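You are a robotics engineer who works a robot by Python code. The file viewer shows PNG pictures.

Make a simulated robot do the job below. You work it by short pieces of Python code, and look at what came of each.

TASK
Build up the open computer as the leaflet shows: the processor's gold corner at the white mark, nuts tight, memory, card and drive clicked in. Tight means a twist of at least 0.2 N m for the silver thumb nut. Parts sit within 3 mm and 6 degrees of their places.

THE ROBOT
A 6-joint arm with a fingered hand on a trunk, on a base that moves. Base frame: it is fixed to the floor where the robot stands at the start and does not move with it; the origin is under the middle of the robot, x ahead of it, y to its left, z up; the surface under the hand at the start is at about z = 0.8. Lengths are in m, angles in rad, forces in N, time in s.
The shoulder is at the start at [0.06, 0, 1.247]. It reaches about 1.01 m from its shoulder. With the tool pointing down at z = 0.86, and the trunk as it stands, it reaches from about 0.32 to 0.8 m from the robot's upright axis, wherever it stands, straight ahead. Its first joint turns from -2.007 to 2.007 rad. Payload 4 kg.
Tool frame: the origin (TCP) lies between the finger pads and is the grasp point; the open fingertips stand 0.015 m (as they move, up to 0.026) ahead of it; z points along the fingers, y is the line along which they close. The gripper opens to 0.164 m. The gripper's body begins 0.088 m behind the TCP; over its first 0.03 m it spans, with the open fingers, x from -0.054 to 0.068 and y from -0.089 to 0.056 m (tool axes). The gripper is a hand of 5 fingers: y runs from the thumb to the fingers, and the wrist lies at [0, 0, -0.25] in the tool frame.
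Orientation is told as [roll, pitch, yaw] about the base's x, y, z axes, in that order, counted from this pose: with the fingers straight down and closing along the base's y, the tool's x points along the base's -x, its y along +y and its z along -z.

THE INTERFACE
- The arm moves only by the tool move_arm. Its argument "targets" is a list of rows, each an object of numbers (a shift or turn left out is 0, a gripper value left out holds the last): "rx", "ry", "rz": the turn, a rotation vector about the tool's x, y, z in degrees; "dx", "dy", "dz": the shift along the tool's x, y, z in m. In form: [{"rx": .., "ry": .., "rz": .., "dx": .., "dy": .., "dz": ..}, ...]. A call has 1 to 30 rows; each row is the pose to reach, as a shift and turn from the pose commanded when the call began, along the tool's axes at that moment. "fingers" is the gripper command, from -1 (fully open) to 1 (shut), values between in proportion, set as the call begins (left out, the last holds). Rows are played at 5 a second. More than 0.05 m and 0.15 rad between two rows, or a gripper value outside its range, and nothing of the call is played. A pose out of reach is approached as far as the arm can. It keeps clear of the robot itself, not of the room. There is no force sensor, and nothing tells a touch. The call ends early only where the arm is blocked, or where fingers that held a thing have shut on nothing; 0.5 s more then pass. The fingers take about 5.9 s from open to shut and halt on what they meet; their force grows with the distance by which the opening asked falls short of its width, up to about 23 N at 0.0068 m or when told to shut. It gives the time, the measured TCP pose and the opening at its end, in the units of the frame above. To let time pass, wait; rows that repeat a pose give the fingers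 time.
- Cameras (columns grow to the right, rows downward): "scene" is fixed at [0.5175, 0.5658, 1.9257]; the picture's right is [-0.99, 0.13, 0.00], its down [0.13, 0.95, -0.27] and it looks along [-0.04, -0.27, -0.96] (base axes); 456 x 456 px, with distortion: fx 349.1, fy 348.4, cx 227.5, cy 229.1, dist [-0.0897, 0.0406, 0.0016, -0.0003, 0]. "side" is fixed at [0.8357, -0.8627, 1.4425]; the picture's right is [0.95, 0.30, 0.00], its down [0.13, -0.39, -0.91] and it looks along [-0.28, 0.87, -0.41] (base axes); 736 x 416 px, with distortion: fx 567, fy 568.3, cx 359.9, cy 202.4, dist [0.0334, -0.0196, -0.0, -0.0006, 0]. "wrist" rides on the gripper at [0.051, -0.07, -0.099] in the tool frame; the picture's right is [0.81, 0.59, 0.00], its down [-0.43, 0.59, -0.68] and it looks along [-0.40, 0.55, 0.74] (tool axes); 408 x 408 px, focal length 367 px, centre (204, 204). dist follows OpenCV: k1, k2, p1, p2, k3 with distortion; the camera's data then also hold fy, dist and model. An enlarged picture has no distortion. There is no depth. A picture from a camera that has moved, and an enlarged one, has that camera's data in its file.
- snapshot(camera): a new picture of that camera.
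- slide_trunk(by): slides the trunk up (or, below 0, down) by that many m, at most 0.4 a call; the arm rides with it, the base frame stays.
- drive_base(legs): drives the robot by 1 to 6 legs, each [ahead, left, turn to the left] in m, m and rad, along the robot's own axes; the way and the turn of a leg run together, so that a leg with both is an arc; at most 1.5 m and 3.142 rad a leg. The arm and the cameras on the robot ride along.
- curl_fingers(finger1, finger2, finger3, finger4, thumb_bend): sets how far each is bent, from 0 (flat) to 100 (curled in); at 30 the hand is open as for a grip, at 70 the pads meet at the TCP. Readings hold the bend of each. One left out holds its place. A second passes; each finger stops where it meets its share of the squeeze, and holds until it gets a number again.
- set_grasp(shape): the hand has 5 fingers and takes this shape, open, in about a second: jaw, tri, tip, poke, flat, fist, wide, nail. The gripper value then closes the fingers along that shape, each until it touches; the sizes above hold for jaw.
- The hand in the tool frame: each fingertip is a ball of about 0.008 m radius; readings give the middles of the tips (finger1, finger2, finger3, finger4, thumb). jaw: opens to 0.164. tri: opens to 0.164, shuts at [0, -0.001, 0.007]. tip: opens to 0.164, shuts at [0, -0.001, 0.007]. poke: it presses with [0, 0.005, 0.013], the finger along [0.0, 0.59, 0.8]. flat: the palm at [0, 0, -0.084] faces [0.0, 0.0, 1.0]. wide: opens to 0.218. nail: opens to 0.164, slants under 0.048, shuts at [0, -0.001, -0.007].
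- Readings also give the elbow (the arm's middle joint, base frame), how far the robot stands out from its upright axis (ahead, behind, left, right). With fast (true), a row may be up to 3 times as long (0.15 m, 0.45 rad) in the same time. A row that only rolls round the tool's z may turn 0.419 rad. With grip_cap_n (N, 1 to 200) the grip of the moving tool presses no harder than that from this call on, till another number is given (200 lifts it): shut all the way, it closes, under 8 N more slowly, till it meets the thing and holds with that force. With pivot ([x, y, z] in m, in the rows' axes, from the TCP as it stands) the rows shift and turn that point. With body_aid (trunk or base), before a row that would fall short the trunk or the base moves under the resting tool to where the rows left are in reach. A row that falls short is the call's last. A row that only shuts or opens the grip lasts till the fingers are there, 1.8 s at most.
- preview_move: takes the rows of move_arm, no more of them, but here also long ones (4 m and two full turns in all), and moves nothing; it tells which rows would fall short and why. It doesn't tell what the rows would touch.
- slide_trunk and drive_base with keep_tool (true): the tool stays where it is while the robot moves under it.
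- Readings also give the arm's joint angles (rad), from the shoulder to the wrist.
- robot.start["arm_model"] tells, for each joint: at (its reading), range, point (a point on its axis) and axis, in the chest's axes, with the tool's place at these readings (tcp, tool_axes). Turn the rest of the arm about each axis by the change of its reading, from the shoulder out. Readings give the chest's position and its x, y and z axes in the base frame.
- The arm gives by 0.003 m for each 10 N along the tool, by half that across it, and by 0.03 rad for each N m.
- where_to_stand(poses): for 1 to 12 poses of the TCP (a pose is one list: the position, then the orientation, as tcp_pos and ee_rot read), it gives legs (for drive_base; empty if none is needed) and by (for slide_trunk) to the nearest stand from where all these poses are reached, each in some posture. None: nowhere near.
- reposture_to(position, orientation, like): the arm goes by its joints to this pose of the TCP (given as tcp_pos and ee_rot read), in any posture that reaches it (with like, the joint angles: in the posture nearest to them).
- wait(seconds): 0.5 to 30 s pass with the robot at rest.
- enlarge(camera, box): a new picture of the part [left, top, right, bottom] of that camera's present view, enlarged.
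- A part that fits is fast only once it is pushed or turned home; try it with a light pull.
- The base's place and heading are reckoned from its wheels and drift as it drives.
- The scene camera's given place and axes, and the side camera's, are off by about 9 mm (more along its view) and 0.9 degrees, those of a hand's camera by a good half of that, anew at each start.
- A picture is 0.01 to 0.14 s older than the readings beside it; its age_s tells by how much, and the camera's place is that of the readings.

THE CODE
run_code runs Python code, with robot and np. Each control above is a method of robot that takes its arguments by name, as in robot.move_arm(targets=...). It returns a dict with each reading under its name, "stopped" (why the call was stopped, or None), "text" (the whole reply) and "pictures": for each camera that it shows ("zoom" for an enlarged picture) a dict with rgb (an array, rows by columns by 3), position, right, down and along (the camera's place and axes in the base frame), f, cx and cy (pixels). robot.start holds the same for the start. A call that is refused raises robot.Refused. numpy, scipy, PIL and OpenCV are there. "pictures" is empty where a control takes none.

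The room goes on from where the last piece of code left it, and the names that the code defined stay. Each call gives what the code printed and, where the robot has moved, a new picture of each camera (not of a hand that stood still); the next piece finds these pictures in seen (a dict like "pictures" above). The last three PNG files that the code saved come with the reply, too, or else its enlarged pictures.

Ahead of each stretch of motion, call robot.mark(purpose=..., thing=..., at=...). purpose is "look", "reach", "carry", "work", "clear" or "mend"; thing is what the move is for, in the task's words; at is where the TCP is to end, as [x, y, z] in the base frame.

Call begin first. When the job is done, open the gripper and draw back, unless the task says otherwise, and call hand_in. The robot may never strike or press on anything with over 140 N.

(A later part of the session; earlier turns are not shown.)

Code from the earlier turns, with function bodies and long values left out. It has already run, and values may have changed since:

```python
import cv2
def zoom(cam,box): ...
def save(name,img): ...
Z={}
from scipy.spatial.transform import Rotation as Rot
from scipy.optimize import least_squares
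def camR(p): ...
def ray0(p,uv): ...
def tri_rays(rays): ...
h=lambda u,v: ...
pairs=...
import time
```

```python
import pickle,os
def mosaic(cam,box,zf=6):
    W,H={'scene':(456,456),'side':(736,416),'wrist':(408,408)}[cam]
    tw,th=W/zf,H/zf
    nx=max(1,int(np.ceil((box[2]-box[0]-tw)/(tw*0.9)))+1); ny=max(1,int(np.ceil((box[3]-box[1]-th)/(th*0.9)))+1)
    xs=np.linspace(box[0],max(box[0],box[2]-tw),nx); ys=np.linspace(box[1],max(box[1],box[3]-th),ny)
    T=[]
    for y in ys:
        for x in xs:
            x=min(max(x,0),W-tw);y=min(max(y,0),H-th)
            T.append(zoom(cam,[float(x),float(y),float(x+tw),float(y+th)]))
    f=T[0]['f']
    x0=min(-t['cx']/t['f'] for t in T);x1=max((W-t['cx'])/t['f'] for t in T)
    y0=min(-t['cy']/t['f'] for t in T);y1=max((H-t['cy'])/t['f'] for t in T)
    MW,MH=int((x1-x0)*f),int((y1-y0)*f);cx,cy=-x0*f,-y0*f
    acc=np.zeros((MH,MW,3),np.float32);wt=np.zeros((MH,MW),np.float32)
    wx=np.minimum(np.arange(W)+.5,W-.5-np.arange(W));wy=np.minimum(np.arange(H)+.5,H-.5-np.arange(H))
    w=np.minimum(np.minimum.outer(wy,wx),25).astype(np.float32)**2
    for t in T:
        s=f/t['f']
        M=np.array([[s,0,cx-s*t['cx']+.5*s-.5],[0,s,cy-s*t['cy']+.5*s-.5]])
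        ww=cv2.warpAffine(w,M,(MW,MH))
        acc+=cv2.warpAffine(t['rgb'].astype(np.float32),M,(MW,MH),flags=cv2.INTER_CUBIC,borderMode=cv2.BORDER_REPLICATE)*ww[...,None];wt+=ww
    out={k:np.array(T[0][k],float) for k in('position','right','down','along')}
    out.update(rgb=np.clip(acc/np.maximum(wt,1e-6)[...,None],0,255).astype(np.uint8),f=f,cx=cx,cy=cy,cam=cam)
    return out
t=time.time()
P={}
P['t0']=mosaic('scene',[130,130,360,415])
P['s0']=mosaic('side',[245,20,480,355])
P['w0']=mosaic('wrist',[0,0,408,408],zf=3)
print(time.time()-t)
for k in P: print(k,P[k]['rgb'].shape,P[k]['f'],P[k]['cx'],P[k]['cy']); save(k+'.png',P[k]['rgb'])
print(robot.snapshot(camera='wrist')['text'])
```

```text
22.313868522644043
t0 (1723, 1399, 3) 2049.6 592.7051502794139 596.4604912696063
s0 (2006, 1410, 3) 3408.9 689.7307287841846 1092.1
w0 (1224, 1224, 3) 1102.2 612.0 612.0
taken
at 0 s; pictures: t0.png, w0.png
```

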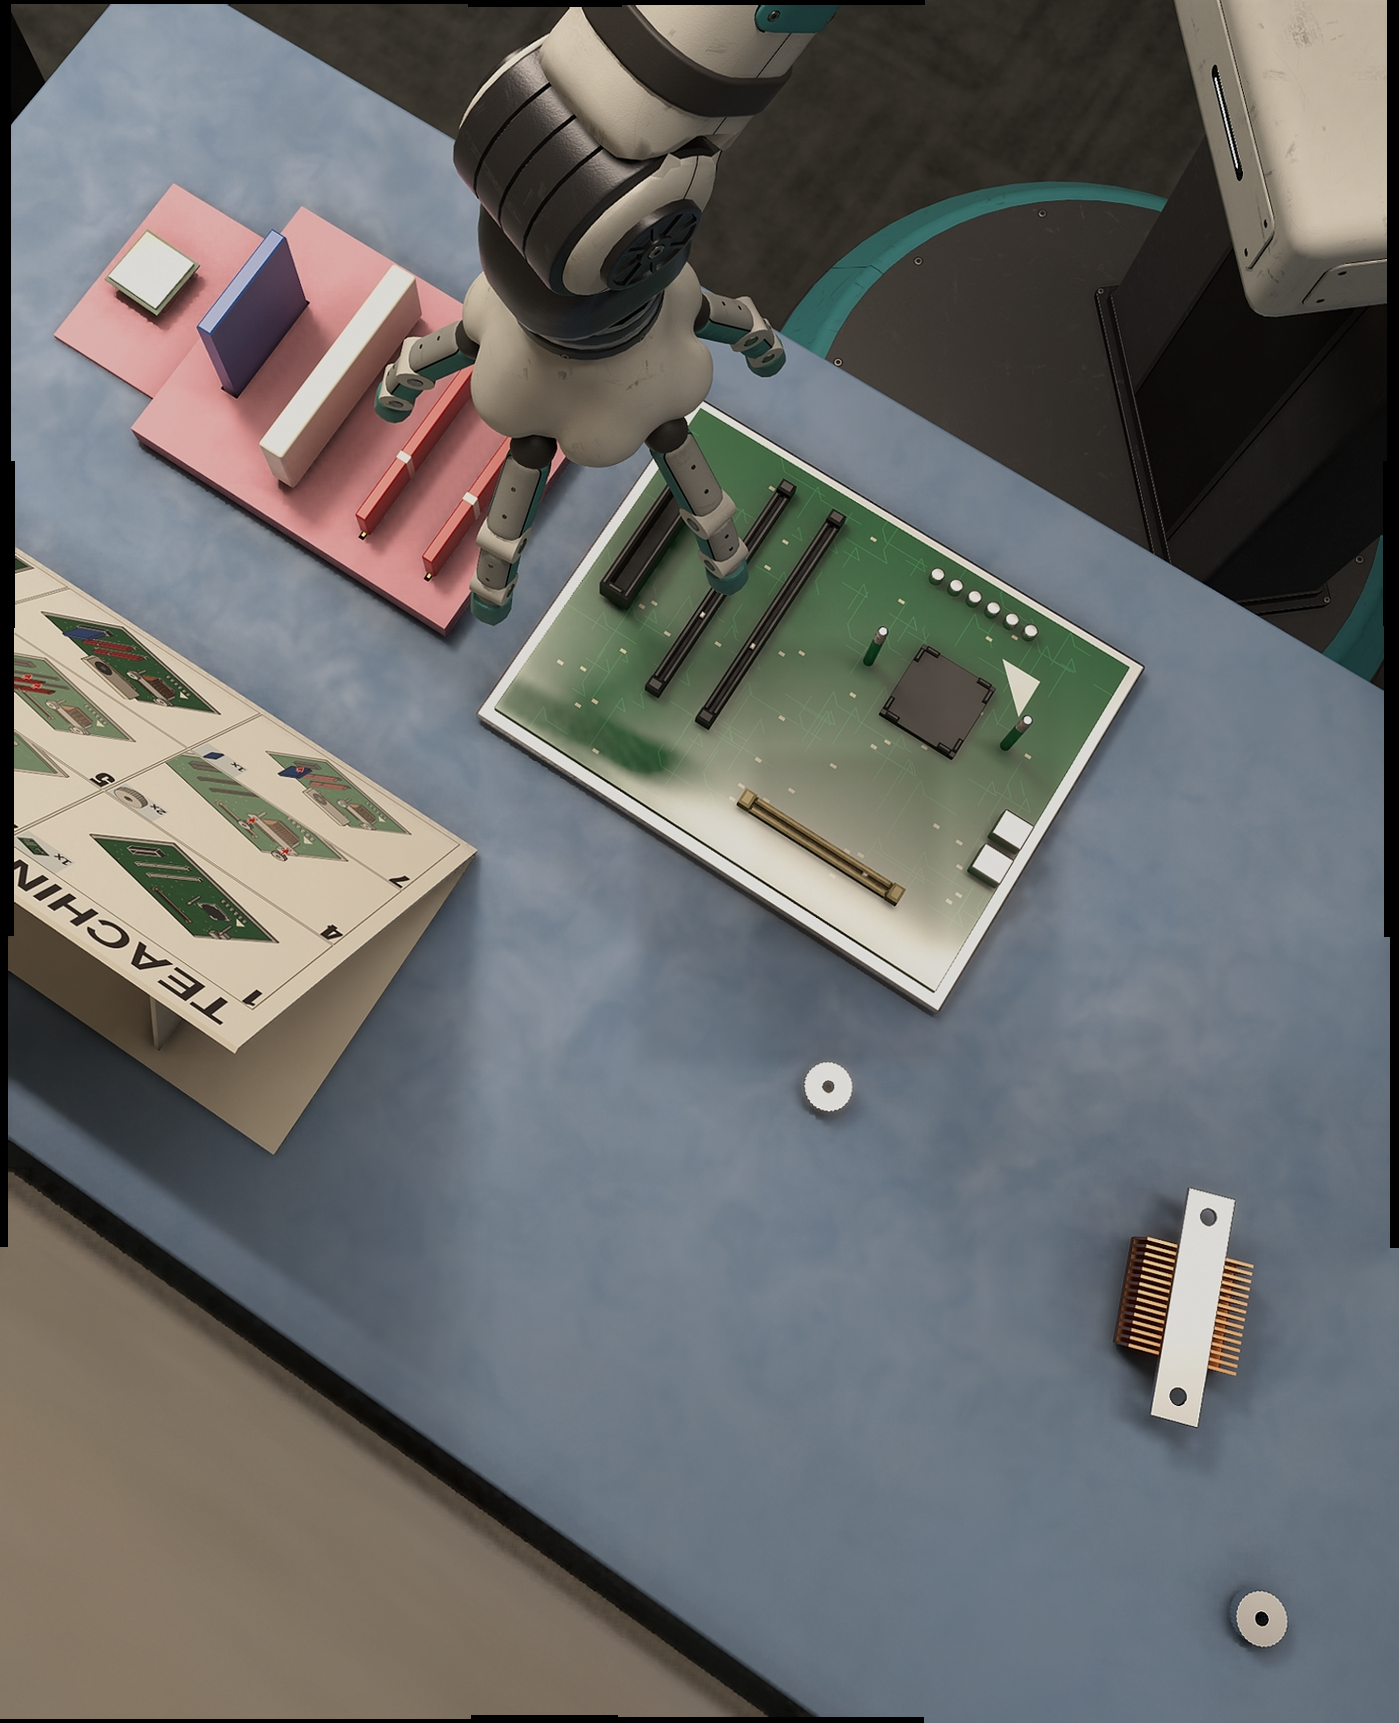

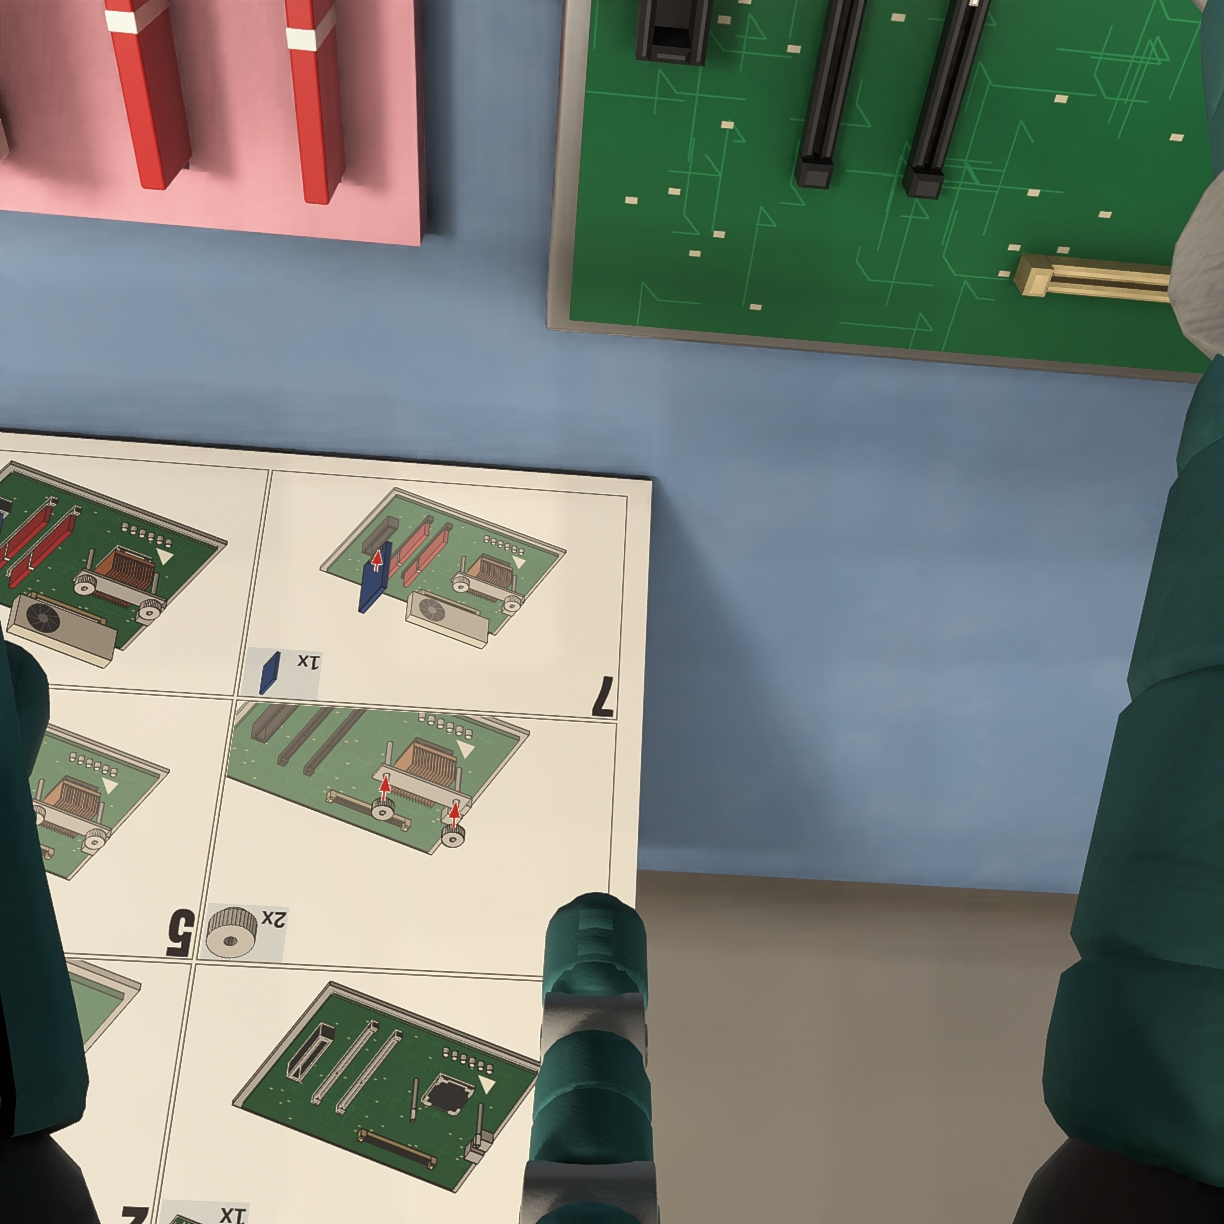

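View /workdir/runs/start0/s0.png

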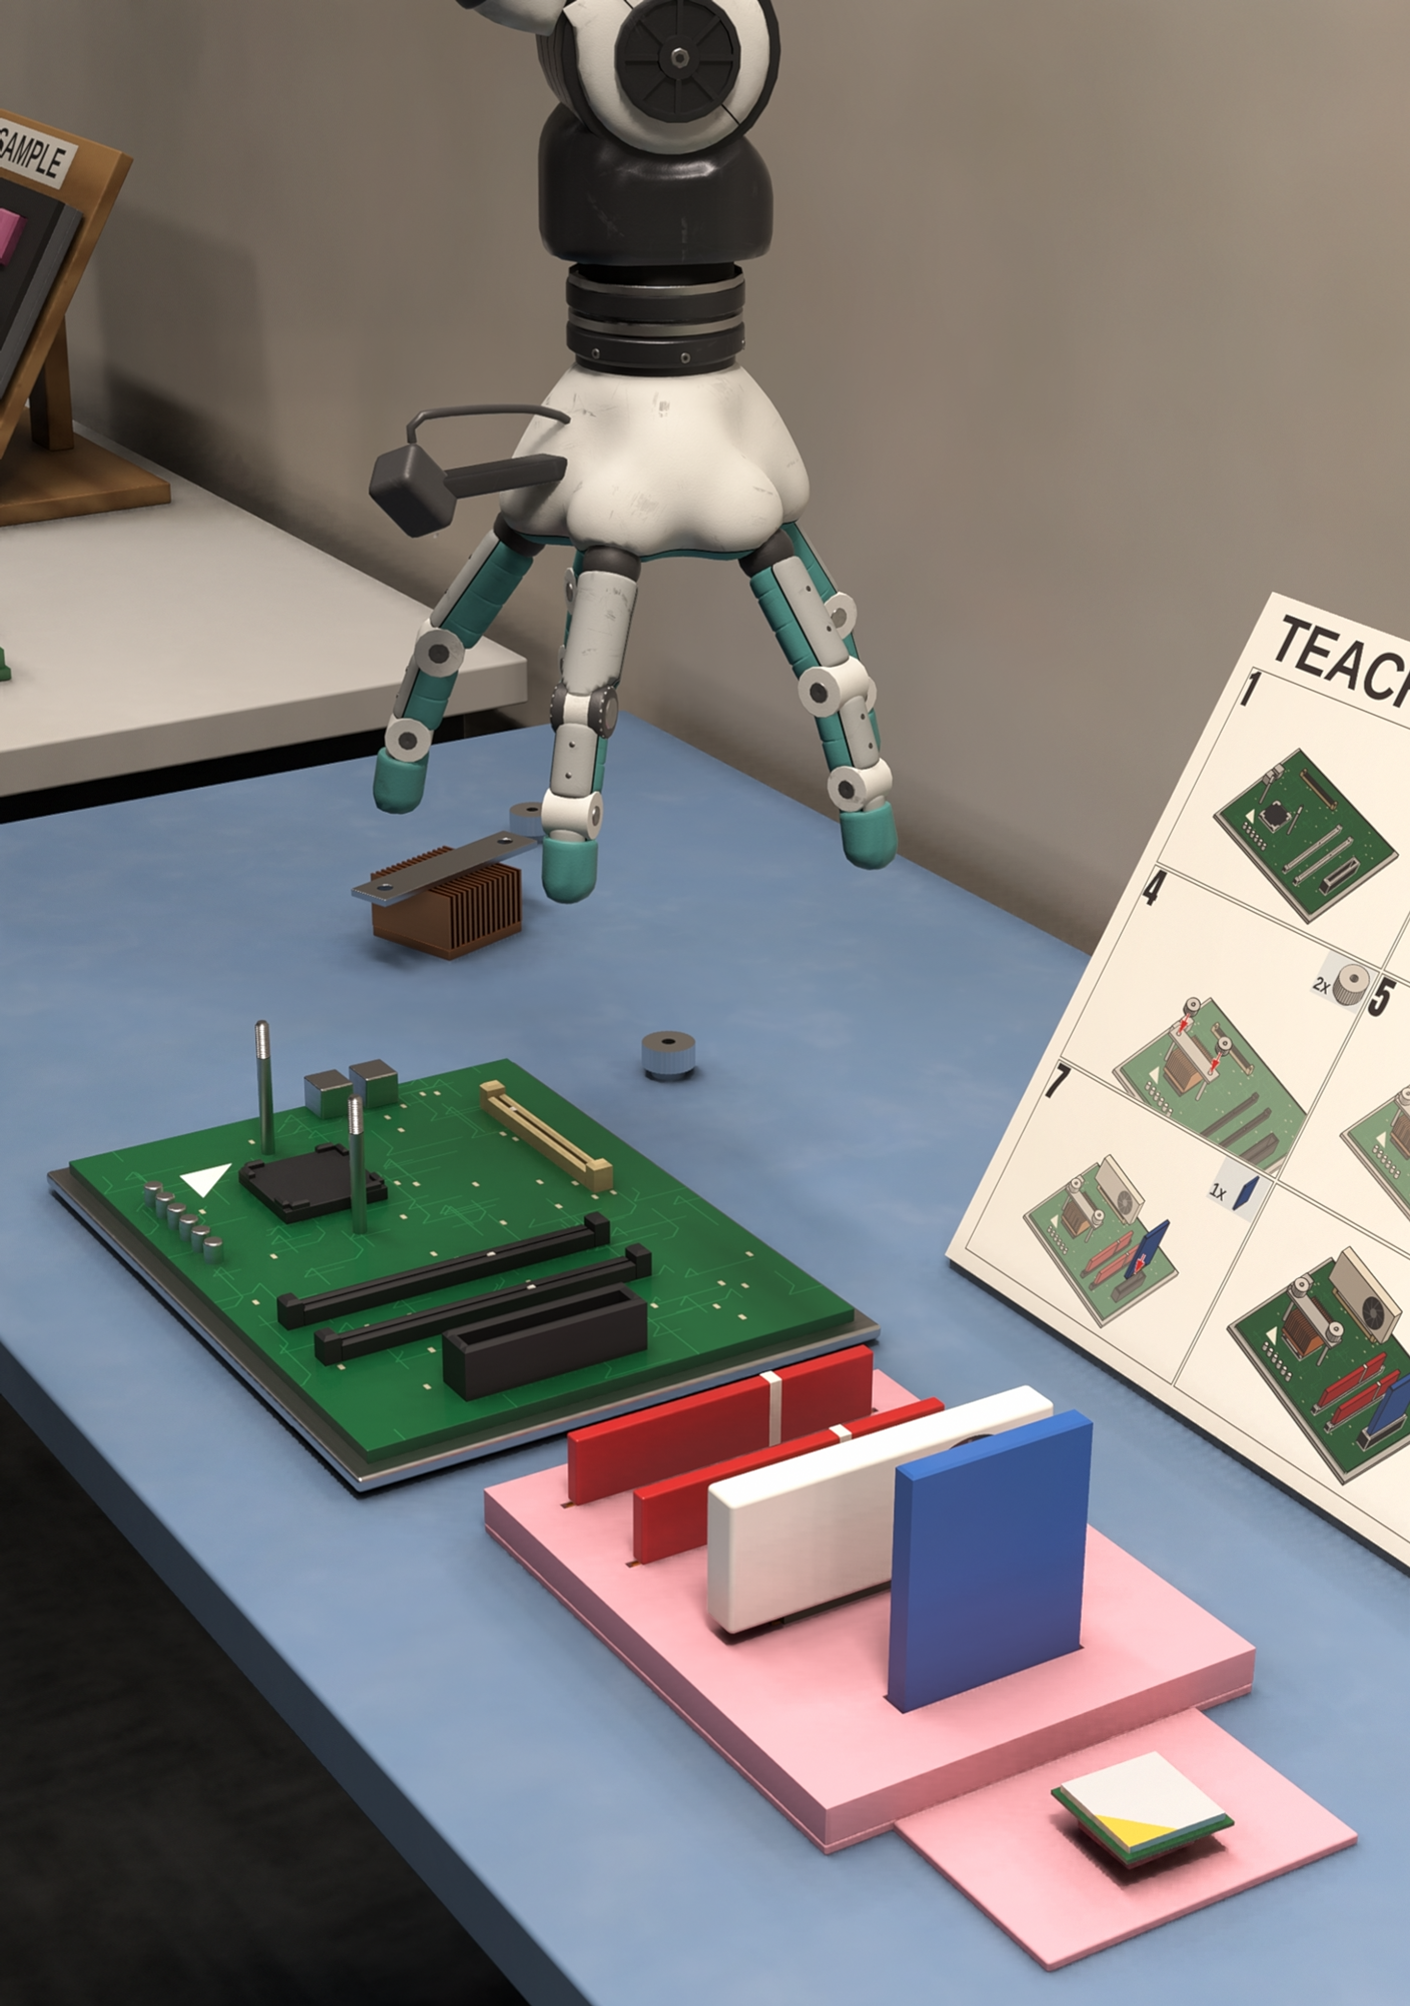

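```python
from scipy import ndimage as ndi
def blobs(p,poly,amin,amax,ksz=21,thr=35):
    im=p['rgb']; R=im[...,0]
    bg=cv2.medianBlur(R,ksz).astype(float); d=R-bg
    m=np.zeros(R.shape,np.uint8); cv2.fillPoly(m,[np.int32(poly)],1)
    lab,n=ndi.label((d>thr)&(m>0)); out=[]
    for i,sl in enumerate(ndi.find_objects(lab)):
        mm=lab[sl]==i+1; a=mm.sum()
        if a<amin or a>amax: continue
        hh,ww=mm.shape
        if max(hh,ww)>2.6*np.sqrt(a): continue
        y0,y1,x0,x1=max(sl[0].start-2,0),sl[0].stop+2,max(sl[1].start-2,0),sl[1].stop+2
        dd=d[y0:y1,x0:x1]; pk=np.percentile(d[sl][mm],70); w=np.clip((dd/pk-.25)/.6,0,1)*ndi.binary_dilation(lab[y0:y1,x0:x1]==i+1,iterations=1)
        cy,cx=ndi.center_of_mass(w); c=im[sl][mm].mean(0)
        if not(c[0]>c[2]+10): continue
        out.append((x0+cx+.5,y0+cy+.5,a))
    return np.array(out)
cs=np.float32([(69.5,1162),(366,1450),(853,1309),(508,1059)]); ct=np.float32([(1129,668),(703,408),(495,709),(934,990)])
bs=blobs(P['s0'],cs,15,70); bt=blobs(P['t0'],ct,10,60,thr=22); bw=blobs(P['w0'],[(585,0),(1200,0),(1170,360),(570,320)],50,250,ksz=41)
print(len(bs),len(bt),len(bw))
Hts=cv2.getPerspectiveTransform(ct,cs)
pw=np.float32([(631,200),(755,307),(1061,99),(794,49)]);pt=np.float32([(559,663),(595,751),(781,653),(666,635)])
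def hp(H,x): return cv2.perspectiveTransform(np.float64(x)[None,:,:2].copy(),H)[0]
im=cv2.resize(P['t0']['rgb'][390:1020,470:1150],None,fx=2,fy=2,interpolation=cv2.INTER_CUBIC)
q=hp(Hts,bt)
for i,b in enumerate(bt):
    dd=np.linalg.norm(bs[:,:2]-q[i],axis=1)
    cv2.putText(im,str(i),(int((b[0]-470)*2+6),int((b[1]-390)*2)),0,.5,(255,255,0) if dd.min()<3 else (255,0,0),1)
save('a.png',im)
im=P['w0']['rgb'][:400,540:].copy()
for i,b in enumerate(bw): cv2.putText(im,str(i),(int(b[0]-540+8),int(b[1])),0,.5,(255,255,0),1)
save('b.png',im)
```

```text
35 50 18
at 0 s; pictures: a.png, b.png
```

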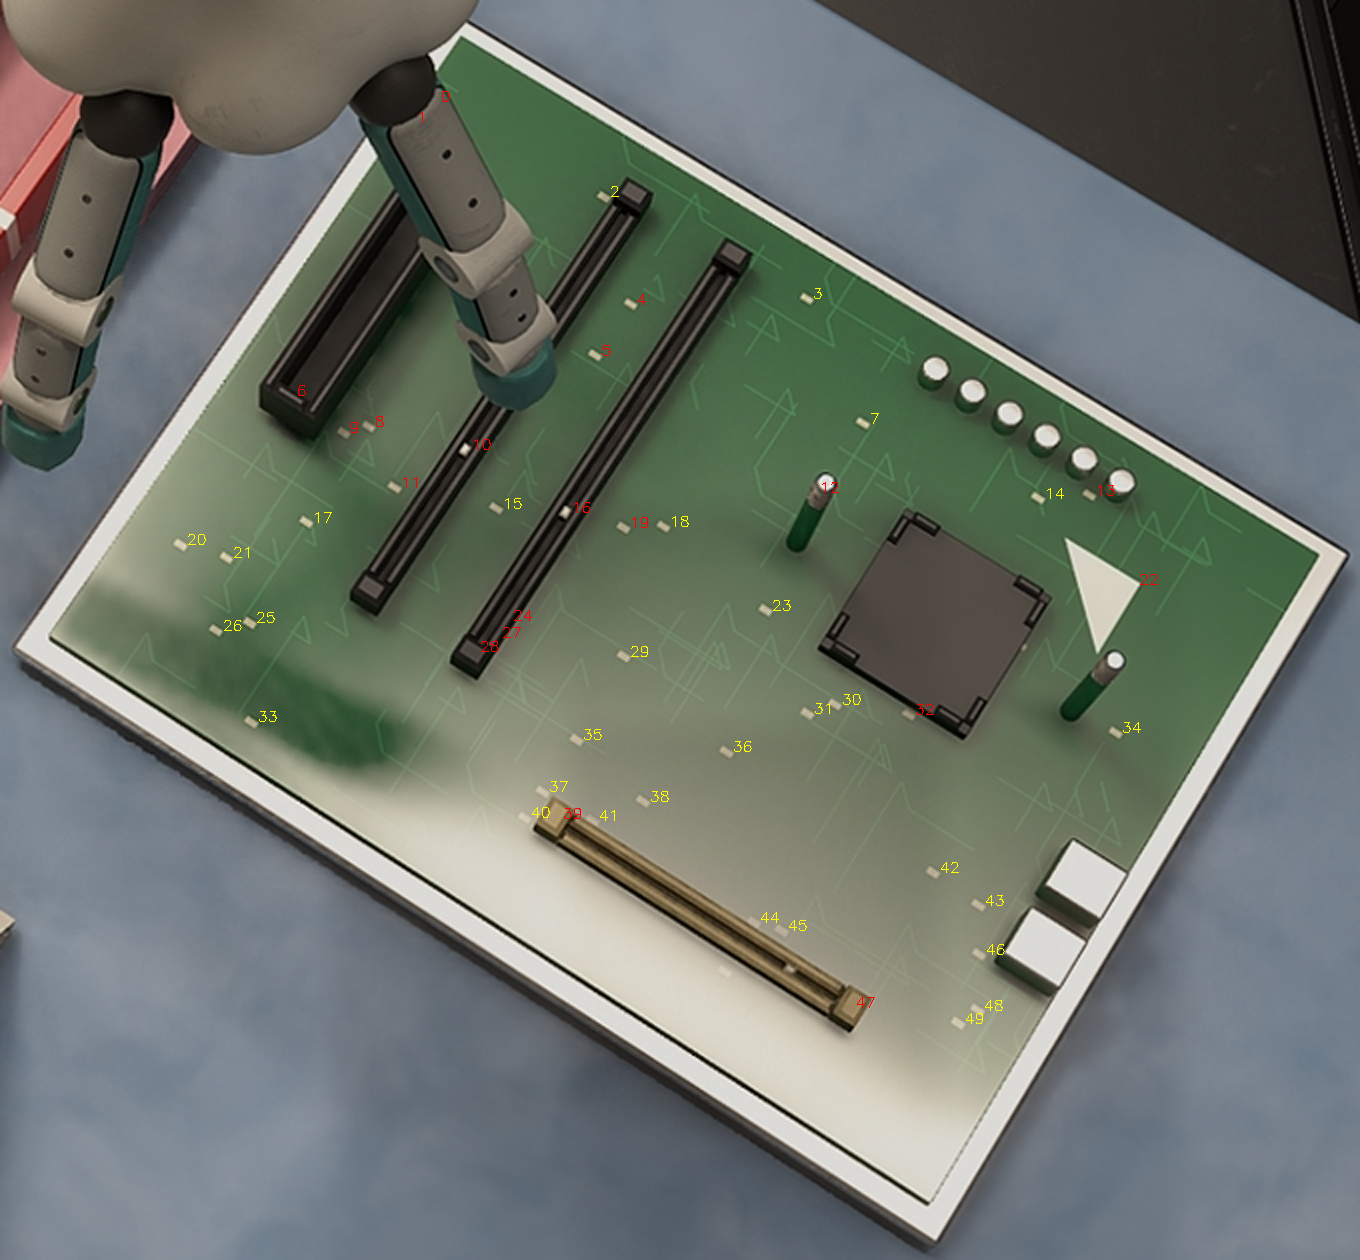

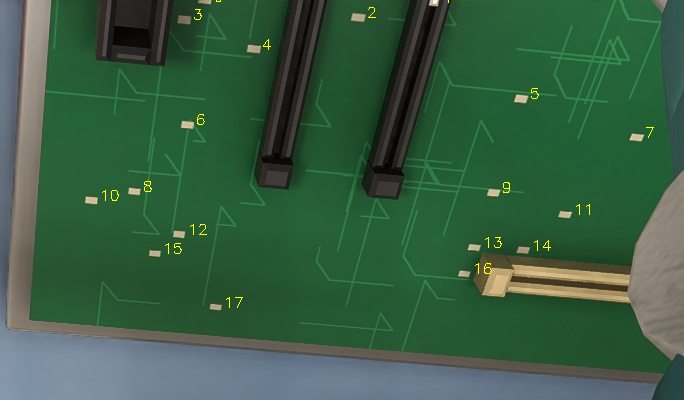

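```python
OBS={}
def ob(n,pic,u,v,s=0.6): OBS.setdefault(n,{})[pic]=(float(u),float(v),s)
good=[2,3,4,5,7,8,9,11,13,14,15,17,18,19,20,21,23,25,26,29,30,31,33,34,35,36,37,38,40,42,43,44,46,48,49]
for i in good:
    ob(f'm{i}','t0',bt[i,0],bt[i,1],.25)
    dd=np.linalg.norm(bs[:,:2]-q[i],axis=1)
    if dd.min()<3 and i!=15: j=dd.argmin(); ob(f'm{i}','s0',bs[j,0],bs[j,1],.25)
for j,i in {3:9,4:11,2:15,6:17,10:20,8:21,12:25,15:26,17:33,5:29,9:35,7:36,11:38,13:37,16:40}.items(): ob(f'm{i}','w0',bw[j,0],bw[j,1],.3)
def sheet(items,name='a.png',r=14,mag=7,cols=7,gam=1.0):
    tiles=[]
    for lab,pic,u,v in items:
        im=P[pic]['rgb']; n=2*r*mag
        M=np.array([[mag,0,n/2-mag*u+.5*mag-.5],[0,mag,n/2-mag*v+.5*mag-.5]])
        t=cv2.warpAffine(im,M,(n,n),flags=cv2.INTER_CUBIC)
        if gam!=1: t=(255*(t/255.)**gam).astype(np.uint8)
        c=n//2
        for k in range(-r,r+1,2):
            if k==0: continue
            cv2.circle(t,(c+k*mag,c),1,(255,0,255),-1);cv2.circle(t,(c,c+k*mag),1,(255,0,255),-1)
        cv2.circle(t,(c,c),2,(0,255,255),-1)
        cv2.putText(t,f'{lab} {pic}',(2,13),0,.45,(0,0,0),3);cv2.putText(t,f'{lab} {pic}',(2,13),0,.45,(255,255,0),1)
        t[-1]=0;t[:,-1]=0
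        tiles.append(t)
    while len(tiles)%cols: tiles.append(np.zeros_like(tiles[0]))
    save(name,np.vstack([np.hstack(tiles[i:i+cols]) for i in range(0,len(tiles),cols)]))
def edgefit(pic,a,b,hw=3.5,t0=.12,t1=.88,n=25,ret=False):
    im=P[pic]['rgb'];a=np.array(a,float);b=np.array(b,float)
    d=(b-a)/np.linalg.norm(b-a);nn=np.array([-d[1],d[0]])
    s=np.arange(-hw,hw+.01,.25);pts=[]
    for t in np.linspace(t0,t1,n):
        c=a+(b-a)*t; prof=0
        for o in(-1,0,1):
            xy=c+d*o+s[:,None]*nn-.5
            prof=prof+np.stack([ndi.map_coordinates(im[...,k],[xy[:,1],xy[:,0]],order=1,output=float) for k in range(3)],1)
        g=np.linalg.norm(ndi.gaussian_filter1d(prof,2.5,axis=0,order=1),axis=1)
        i=np.clip(g.argmax(),1,len(g)-2);den=g[i-1]-2*g[i]+g[i+1]
        off=np.clip(.5*(g[i-1]-g[i+1])/den,-1,1) if den<0 else 0
        pts.append(c+nn*(s[i]+off*.25))
    pts=np.array(pts)
    vx,vy,x0,y0=cv2.fitLine(pts.astype(np.float32),cv2.DIST_L1,0,.001,.001).ravel()
    L=np.array([-vy,vx,vy*x0-vx*y0],float)
    return (L,pts) if ret else L
def corner(pic,c,a,b,**k):
    x=np.cross(edgefit(pic,c,a,**k),edgefit(pic,c,b,**k));return x[:2]/x[2]
def quad(pic,Q,**k):
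    L=[edgefit(pic,Q[i],Q[(i+1)%len(Q)],**k) for i in range(len(Q))]
    X=[np.cross(L[i-1],L[i]) for i in range(len(Q))];return np.array([x[:2]/x[2] for x in X])
it=[]
def oc(n,pic,c,a,b,s=.5,**k):
    x=corner(pic,c,a,b,**k); ob(n,pic,*x,s); it.append((n,pic,*x))
oc('f0','s0',(826,1808),(600,1598),(1100,1706)); oc('f0','t0',(302,207),(385,256),(284,230))
oc('f1','s0',(1255,1648),(1100,1706),(1100,1535)); oc('f1','t0',(131,430),(190,353),(300,540))
oc('f2','t0',(444,632),(300,540),(466,599)); oc('f2','w0',(419,245),(200,227),(415,60))
oc('g0','s0',(1049,1967),(920,1850),(1300,1859),hw=2.5); oc('g0','t0',(174,184),(250,229),(100,278))
oc('g1','s0',(1357,1835),(1100,1945),(1220,1727),hw=2.5); oc('g1','t0',(54,335),(100,278),(140,390))
oc('L0','s0',(1272,592),(1400,638),(1100,941)); oc('L0','t0',(236,1048),(100,961),(400,912),hw=2.5)
for n,Q,pic in [('tr',[(180,1180),(203,1198),(233,1163)],'s0'),('tr',[(1040,682),(1002,658),(1018,717)],'t0')]:
    for i,x in enumerate(quad(pic,Q,hw=3,t0=.2,t1=.8)): ob(f'{n}{i}',pic,*x,.6); it.append((f'{n}{i}',pic,*x))
def om(n,pic,u,v,s=.7): ob(n,pic,u,v,s); it.append((n,pic,u,v))
om('nut1','s0',668.5,1041.5);om('nut1','t0',828.3,1086.5);om('nut2','s0',532.5,809.5);om('nut2','t0',1262,1619)
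om('ch1','s0',385,887.7);om('ch1','t0',1208.5,1217);om('ch2','s0',505,841);om('ch2','t0',1178,1396.5)
om('r1','s0',770.5,1376.5);om('r1','t0',470.5,498.5);om('r1','w0',302,39.5)
om('r2','s0',840.5,1430);om('r2','t0',403.5,457);om('r2','w0',121.5,22)
om('studA','s0',262.5,1023);om('studA','t0',1027.5,719.7);om('studB','s0',355.5,1096.5);om('studB','t0',883.2,631.3)
om('hub','s0',680,57.5);om('hub','t0',656,251)
sheet(it)
```

```text
at 0 s; pictures: a.png
```

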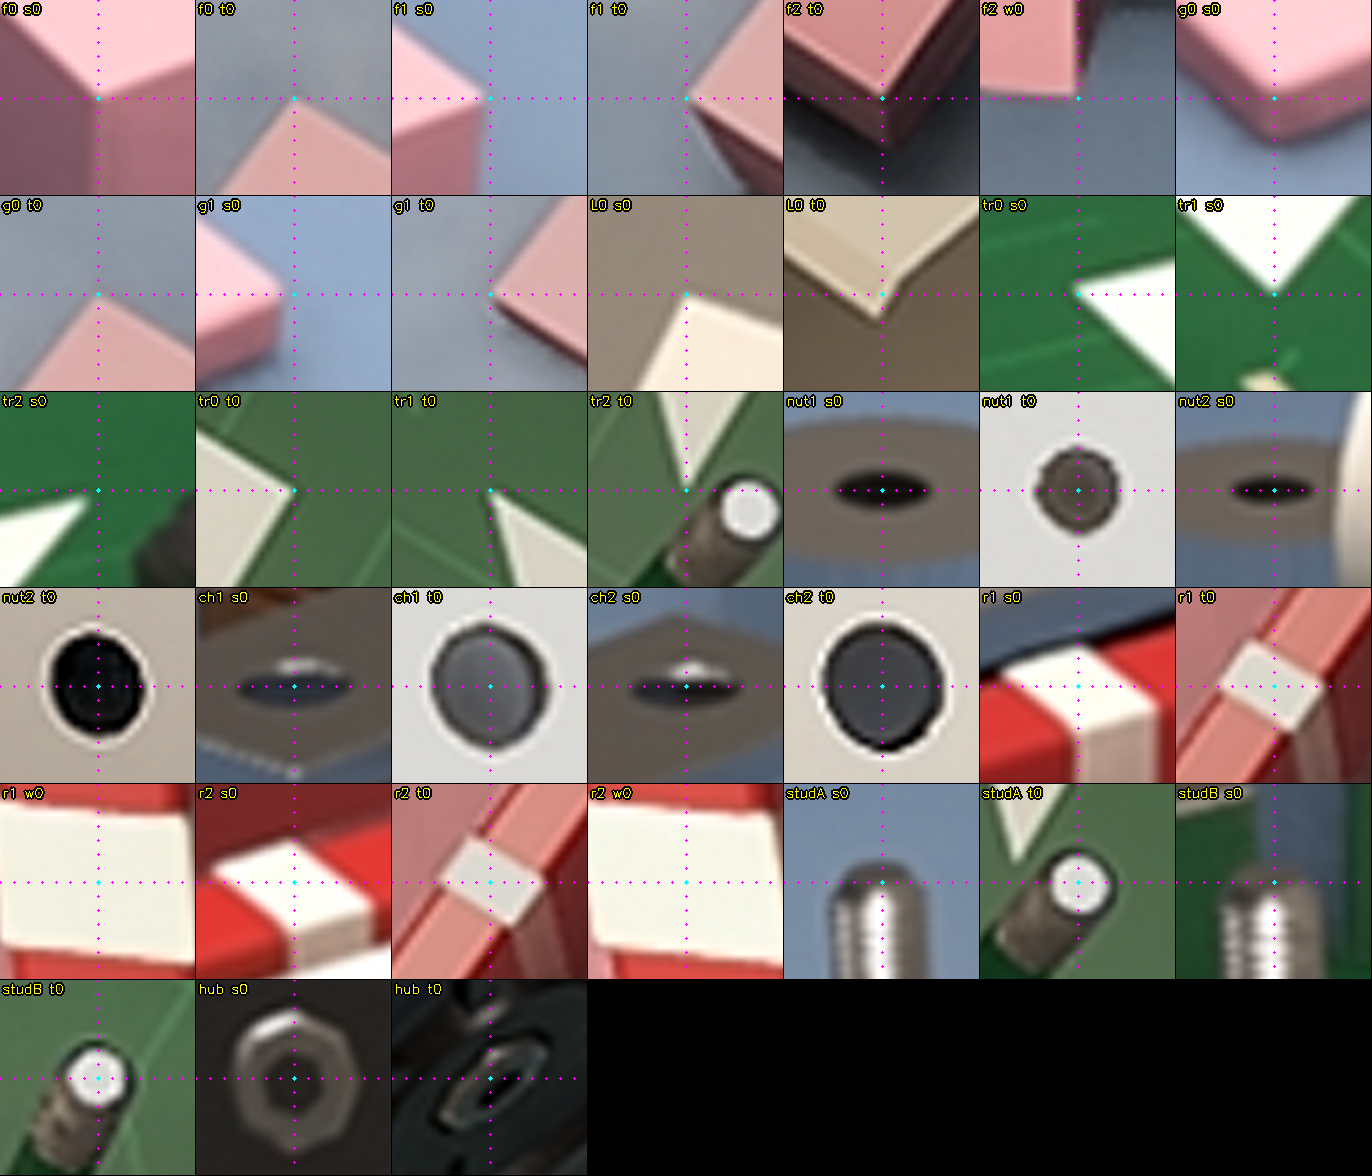

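```python
OBS.pop('hub',None); OBS.pop('L0',None)
ob('studA','s0',262.3,1021.7,.7);ob('studB','s0',355.3,1095.3,.7)
R0=np.diag([-1.,1,-1])
def Rtool(e): return Rot.from_euler('xyz',e).as_matrix()@R0
def attach(p,st): p['tp']=np.array(st['tcp_pos'],float); p['tR']=Rtool(st['ee_rot']); p['tips']=np.array(st['fingertips']); return p
for k in P: attach(P[k],robot.start); P[k]['st']='start'
HE_t=P['w0']['tR'].T@(P['w0']['position']-P['w0']['tp']); HE_R=P['w0']['tR'].T@camR(P['w0']); print(HE_t,'\n',HE_R)
ST={'start':dict(p=P['w0']['tp'],R=P['w0']['tR'],sp=np.array([.0004,.0004,.0004]),sr=np.array([.0015,.0015,.0015]))}
TOBS=[]  # (pic, tool-frame point, u, v, sigma)
tp=P['s0']['tips']
for pic,i,u,v in [('s0',4,398,789),('s0',3,568,877),('s0',2,868,843),('t0',3,396,402),('t0',2,492,603),('t0',1,727,575),('t0',0,766,357)]: TOBS.append((pic,tp[i],u,v,3))
TOBS.append(('w0',tp[2],596,943,6))
CAL={'scene':np.zeros(6),'side':np.zeros(6),'wrist':np.zeros(6)}; DST={'start':np.zeros(6)}; PT={}
def rv(v): return cv2.Rodrigues(np.asarray(v,float))[0]
def toolpose(s,DST_=None):
    d=(DST_ or DST).get(s,np.zeros(6)); return ST[s]['p']+d[:3], rv(d[3:])@ST[s]['R']
def campose(pic,CAL_=None,DST_=None):
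    p=P[pic];c=(CAL_ or CAL)[p['cam']]
    if p['cam']=='wrist':
        tp,tR=toolpose(p['st'],DST_); return tp+tR@(HE_t+c[:3]), tR@HE_R@rv(c[3:])
    if '_R' not in p: p['_R']=camR(p)
    return p['position']+c[:3], p['_R']@rv(c[3:])
def proj(pic,X,cp=None):
    o,R=cp or campose(pic); p=P[pic]; Y=(np.asarray(X,float)-o)@R
    return np.stack([Y[...,0]/Y[...,2]*p['f']+p['cx'],Y[...,1]/Y[...,2]*p['f']+p['cy']],-1)
def ray(pic,u,v):
    o,R=campose(pic);p=P[pic];d=R@np.array([(u-p['cx'])/p['f'],(v-p['cy'])/p['f'],1]);return o,d/np.linalg.norm(d)
def onz(pic,u,v,z):
    o,d=ray(pic,u,v);return o+d*(z-o[2])/d[2]
def tri(*a): return tri_rays([ray(*x) for x in a])
LEVEL=[lambda n:n[0]=='m' and n[1:].isdigit(), lambda n:n in('f0','f1','f2','f3'),lambda n:n in('g0','g1'),lambda n:n in('nut1','nut2'),lambda n:n in('ch1','ch2'),lambda n:n in('studA','studB')]
def BA(verbose=True):
    names=[n for n in OBS if len(OBS[n])>1 or LEVEL[0](n)]
    for n in names:
        if n not in PT:
            PT[n]=tri(*[(k,u,v) for k,(u,v,s) in OBS[n].items()])[0] if len(OBS[n])>1 else [onz(k,u,v,.8) for k,(u,v,s) in OBS[n].items()][0]
    used={P[k]['st'] for n in names for k in OBS[n] if P[k]['cam']=='wrist'}|{P[t[0]]['st'] for t in TOBS}
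    sts=[s for s in ST if s in used];cams=list(CAL)
    bypic={}
    for i,n in enumerate(names):
        for k,(u,v,s) in OBS[n].items(): bypic.setdefault(k,[]).append((i,u,v,s))
    bypic={k:np.array(v) for k,v in bypic.items()}
    lv=[[i for i,n in enumerate(names) if f(n)] for f in LEVEL]
    def unpack(x):
        return {c:x[6*i:6*i+6] for i,c in enumerate(cams)},{s:x[18+6*i:24+6*i] for i,s in enumerate(sts)},x[18+6*len(sts):].reshape(-1,3)
    def res(x,det=False):
        C,D,X=unpack(x);r=[];dd={}
        for k,a in bypic.items():
            e=proj(k,X[a[:,0].astype(int)],campose(k,C,D))-a[:,1:3];dd[k]=e;r.append((e/a[:,3:4]).ravel())
        te=[]
        for k,pt,u,v,s in TOBS:
            p_,R_=toolpose(P[k]['st'],D);e=proj(k,p_+R_@pt,campose(k,C,D))-(u,v);te.append(e);r.append(e/s)
        for l in lv:
            if len(l)>1: r.append((X[l,2]-X[l,2].mean())/.00005)
        for c in cams: r.append(C[c]/(np.array([.009]*3+[.016]*3)*(.55 if c=='wrist' else 1)))
        for s in sts: r.append(D[s]/np.r_[ST[s]['sp'],ST[s]['sr']])
        return (dd,te) if det else np.concatenate(r)
    x0=np.concatenate([CAL[c] for c in cams]+[DST.get(s,np.zeros(6)) for s in sts]+[PT[n] for n in names])
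    sol=least_squares(res,x0,x_scale=.001,max_nfev=15); sol=least_squares(res,sol.x,x_scale=.001,loss='soft_l1',f_scale=2,max_nfev=25)
    C,D,X=unpack(sol.x);CAL.update(C);DST.update(D);PT.update(zip(names,X))
    if verbose:
        sd=np.sqrt(np.diag(np.linalg.pinv(sol.jac.T@sol.jac)))
        for i,c in enumerate(cams): print(c,C[c]*1000,'+-',np.round(sd[6*i:6*i+6]*1000,2))
        for s in sts: print(' ',s,np.round(D[s]*1000,2))
        dd,te=res(sol.x,True)
        for k,e in dd.items():
            n_=np.linalg.norm(e,axis=1);print(k,len(e),'rms %.2f'%np.sqrt((n_**2).mean()),[(names[int(bypic[k][i,0])],round(n_[i],1)) for i in np.where(n_/bypic[k][:,3]>3)[0]])
        print(np.round(te,1).tolist())
BA()
for n in PT:
    if n[0]!='m' or n=='m2': print(n,PT[n])
```

```text
[ 0.0505 -0.0697 -0.0974] 
 [[ 0.8099 -0.4325 -0.3962]
 [ 0.5865  0.5969  0.5474]
 [-0.0002 -0.6757  0.7371]]
scene [-11.1978  -4.0761  -3.7154  14.7785  -7.3083 -14.0041] +- [2.43 2.93 4.83 2.78 2.21 4.56]
side [ 2.6582 12.0552  5.5829  1.6244 -6.5451 -9.0902] +- [5.74 6.82 2.82 0.46 4.3  2.03]
wrist [ -1.6664   2.4362  -4.7612   2.3056  10.0401 -15.079 ] +- [1.28 1.58 2.36 3.28 3.97 3.78]
  start [ 0.01 -0.01 -0.   -0.45  0.47 -0.48]
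t0 51 rms 0.16 []
s0 42 rms 0.15 []
w0 18 rms 0.12 []
[[159.8, 103.3], [289.9, -19.7], [-18.2, -87.3], [4.5, -2.3], [0.4, -1.0], [0.6, -0.4], [1.1, 1.5], [0.1, -25.2]]
m2 [0.3613 0.1825 0.8207]
f0 [ 0.6131 -0.0269  0.8225]
f1 [0.722  0.1024 0.8225]
f2 [0.5547 0.2435 0.8225]
g0 [ 0.69   -0.0592  0.8083]
g1 [0.7668 0.032  0.8083]
tr0 [0.2304 0.3127 0.8204]
tr1 [0.2487 0.2972 0.8206]
tr2 [0.2462 0.3314 0.8214]
nut1 [0.3799 0.5145 0.8209]
nut2 [0.2087 0.7899 0.8209]
ch1 [0.2023 0.6016 0.8429]
ch2 [0.2345 0.6829 0.8429]
r1 [0.5318 0.1782 0.8497]
r2 [0.5661 0.1494 0.8497]
studA [0.256  0.3459 0.8818]
studB [0.3229 0.2897 0.8818]
at 0 s; pictures: none, as the robot has not moved
```

```python
TOBS[:3]=[('s0',tp[0],398,789,3),('s0',tp[4],568,877,3),('s0',tp[3],868,843,3)]
BA()
for n in PT:
    if n[0]!='m' or n=='m2': print(n,PT[n])
```

```text
scene [-7.789  -4.3738 -5.494  15.7312 -3.2601 -4.6457] +- [2.19 2.6  3.91 2.49 1.86 4.13]
side [-8.7942  2.2685  2.6     1.5753  2.8341 -5.0364] +- [4.77 4.75 1.88 0.46 3.77 1.85]
wrist [ 0.971   1.4132 -1.0104  4.2332  1.8485 -7.6578] +- [1.   1.2  0.84 3.2  3.64 3.35]
  start [ 0.03  0.    0.01 -0.32  0.11  0.11]
t0 51 rms 0.15 []
s0 42 rms 0.14 []
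w0 18 rms 0.08 []
[[1.3, 0.9], [-0.2, 1.0], [-2.5, -0.7], [1.2, -0.2], [-0.5, 0.6], [-0.2, -1.2], [-2.0, 0.1], [2.5, 3.0]]
m2 [0.3588 0.1815 0.8154]
f0 [ 0.6094 -0.0312  0.8171]
f1 [0.72   0.0976 0.8171]
f2 [0.5535 0.2408 0.8171]
g0 [ 0.6862 -0.0644  0.8028]
g1 [0.7642 0.0265 0.8028]
tr0 [0.2287 0.3135 0.815 ]
tr1 [0.247  0.2977 0.8152]
tr2 [0.2448 0.332  0.816 ]
nut1 [0.3809 0.5145 0.8156]
nut2 [0.2119 0.7926 0.8156]
ch1 [0.2035 0.6038 0.8376]
ch2 [0.2366 0.685  0.8376]
r1 [0.5299 0.1755 0.8444]
r2 [0.5641 0.1462 0.8445]
studA [0.2548 0.3465 0.8767]
studB [0.3213 0.2894 0.8767]
at 0 s; pictures: none, as the robot has not moved
```

```python
def plane_view(pic,o,ax,ay,xr,yr,ppm=8,grid=5,gam=1.0,label=None,lines=True):
    # mm ranges; x to the right, y up
    W=int((xr[1]-xr[0])*ppm);H=int((yr[1]-yr[0])*ppm)
    xs=xr[0]+(np.arange(W)+.5)/ppm; ys=yr[1]-(np.arange(H)+.5)/ppm
    X=np.asarray(o)+xs[None,:,None]*1e-3*np.asarray(ax)+ys[:,None,None]*1e-3*np.asarray(ay)
    uv=(proj(pic,X)-.5).astype(np.float32)
    im=cv2.remap(P[pic]['rgb'],uv[...,0],uv[...,1],cv2.INTER_CUBIC)
    if gam!=1: im=(255*(im/255.)**gam).astype(np.uint8)
    if grid:
        gx=np.arange(np.ceil(xr[0]/grid)*grid,xr[1],grid);gy=np.arange(np.ceil(yr[0]/grid)*grid,yr[1],grid)
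        for x in gx:
            for y in gy:
                c=(int((x-xr[0])*ppm),int((yr[1]-y)*ppm)); cv2.circle(im,c,1,(0,255,255) if (x==0 or y==0) else (255,0,255),-1)
        k=max(1,int(np.ceil(34/(grid*ppm))))
        def tx(s,c): cv2.putText(im,s,c,0,.4,(0,0,0),3);cv2.putText(im,s,c,0,.4,(255,255,0),1)
        for x in gx:
            if round(x/grid)%k==0: tx('%g'%x,(int((x-xr[0])*ppm)-8,H-4))
        for y in gy:
            if round(y/grid)%k==0: tx('%g'%y,(1,int((yr[1]-y)*ppm)+4))
    cv2.putText(im,label or pic,(40,14),0,.5,(255,255,0),1)
    return im
def hcat(ims):
    H=max(i.shape[0] for i in ims);return np.hstack([np.pad(i,((0,H-i.shape[0]),(0,4),(0,0))) for i in ims])
def vcat(ims):
    W=max(i.shape[1] for i in ims);return np.vstack([np.pad(i,((0,4),(0,W-i.shape[1]),(0,0))) for i in ims])
EZ=np.array([0,0,1.])
def dirv(a): return np.array([np.cos(a),np.sin(a),0.])
zb=PT['m2'][2]
Q=quad('s0',cs,hw=2.5); Qw=np.array([onz('s0',*x,zb) for x in Q]); print(Qw)
for i in range(4): d=Qw[(i+1)%4]-Qw[i];print(np.linalg.norm(d),np.degrees(np.arctan2(d[1],d[0])))
for a,b in [('studA','studB'),('f0','f1'),('f2','f1'),('g0','g1'),('ch1','ch2')]:
    d=PT[b]-PT[a];print(a,b,np.linalg.norm(d),np.degrees(np.arctan2(d[1],d[0])))
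aB=np.radians(-40.68);U=dirv(aB);V=dirv(aB+np.pi/2);OB=(PT['studA']+PT['studB'])/2;OB[2]=zb
save('a.png',hcat([plane_view(k,OB+EZ*.0095,U,V,(-35,35),(-35,35),ppm=10,gam=.55) for k in('t0','s0')]))
c=proj('s0',OB).astype(int)
im=P['s0']['rgb'][c[1]-175:c[1]+55,c[0]-100:c[0]+100]; im=(255*(im/255.)**.55).astype(np.uint8)
im2=P['s0']['rgb'][1730:1900,1040:1250]
save('b.png',hcat([cv2.resize(im,None,fx=4,fy=4,interpolation=cv2.INTER_CUBIC),cv2.resize((255*(im2/255.)**.7).astype(np.uint8),None,fx=4,fy=4,interpolation=cv2.INTER_CUBIC)]))
```

```text
[[0.1776 0.3114 0.8154]
 [0.3926 0.1263 0.8154]
 [0.5317 0.2884 0.8154]
 [0.317  0.4737 0.8154]]
0.28364128774545666 -40.73710547887537
0.21360167376506833 49.370143466817055
0.2835339336578918 139.19233014821214
0.21395069398730593 -130.65883842893885
studA studB 0.08762970185195122 -40.63654861917717
f0 f1 0.1697526439480871 49.31474509032939
f2 f1 0.21961963542450905 -40.70611405352624
g0 g1 0.11971907095567198 49.33861488737081
ch1 ch2 0.08771719469310474 67.81000505248225
at 0 s; pictures: a.png, b.png
```

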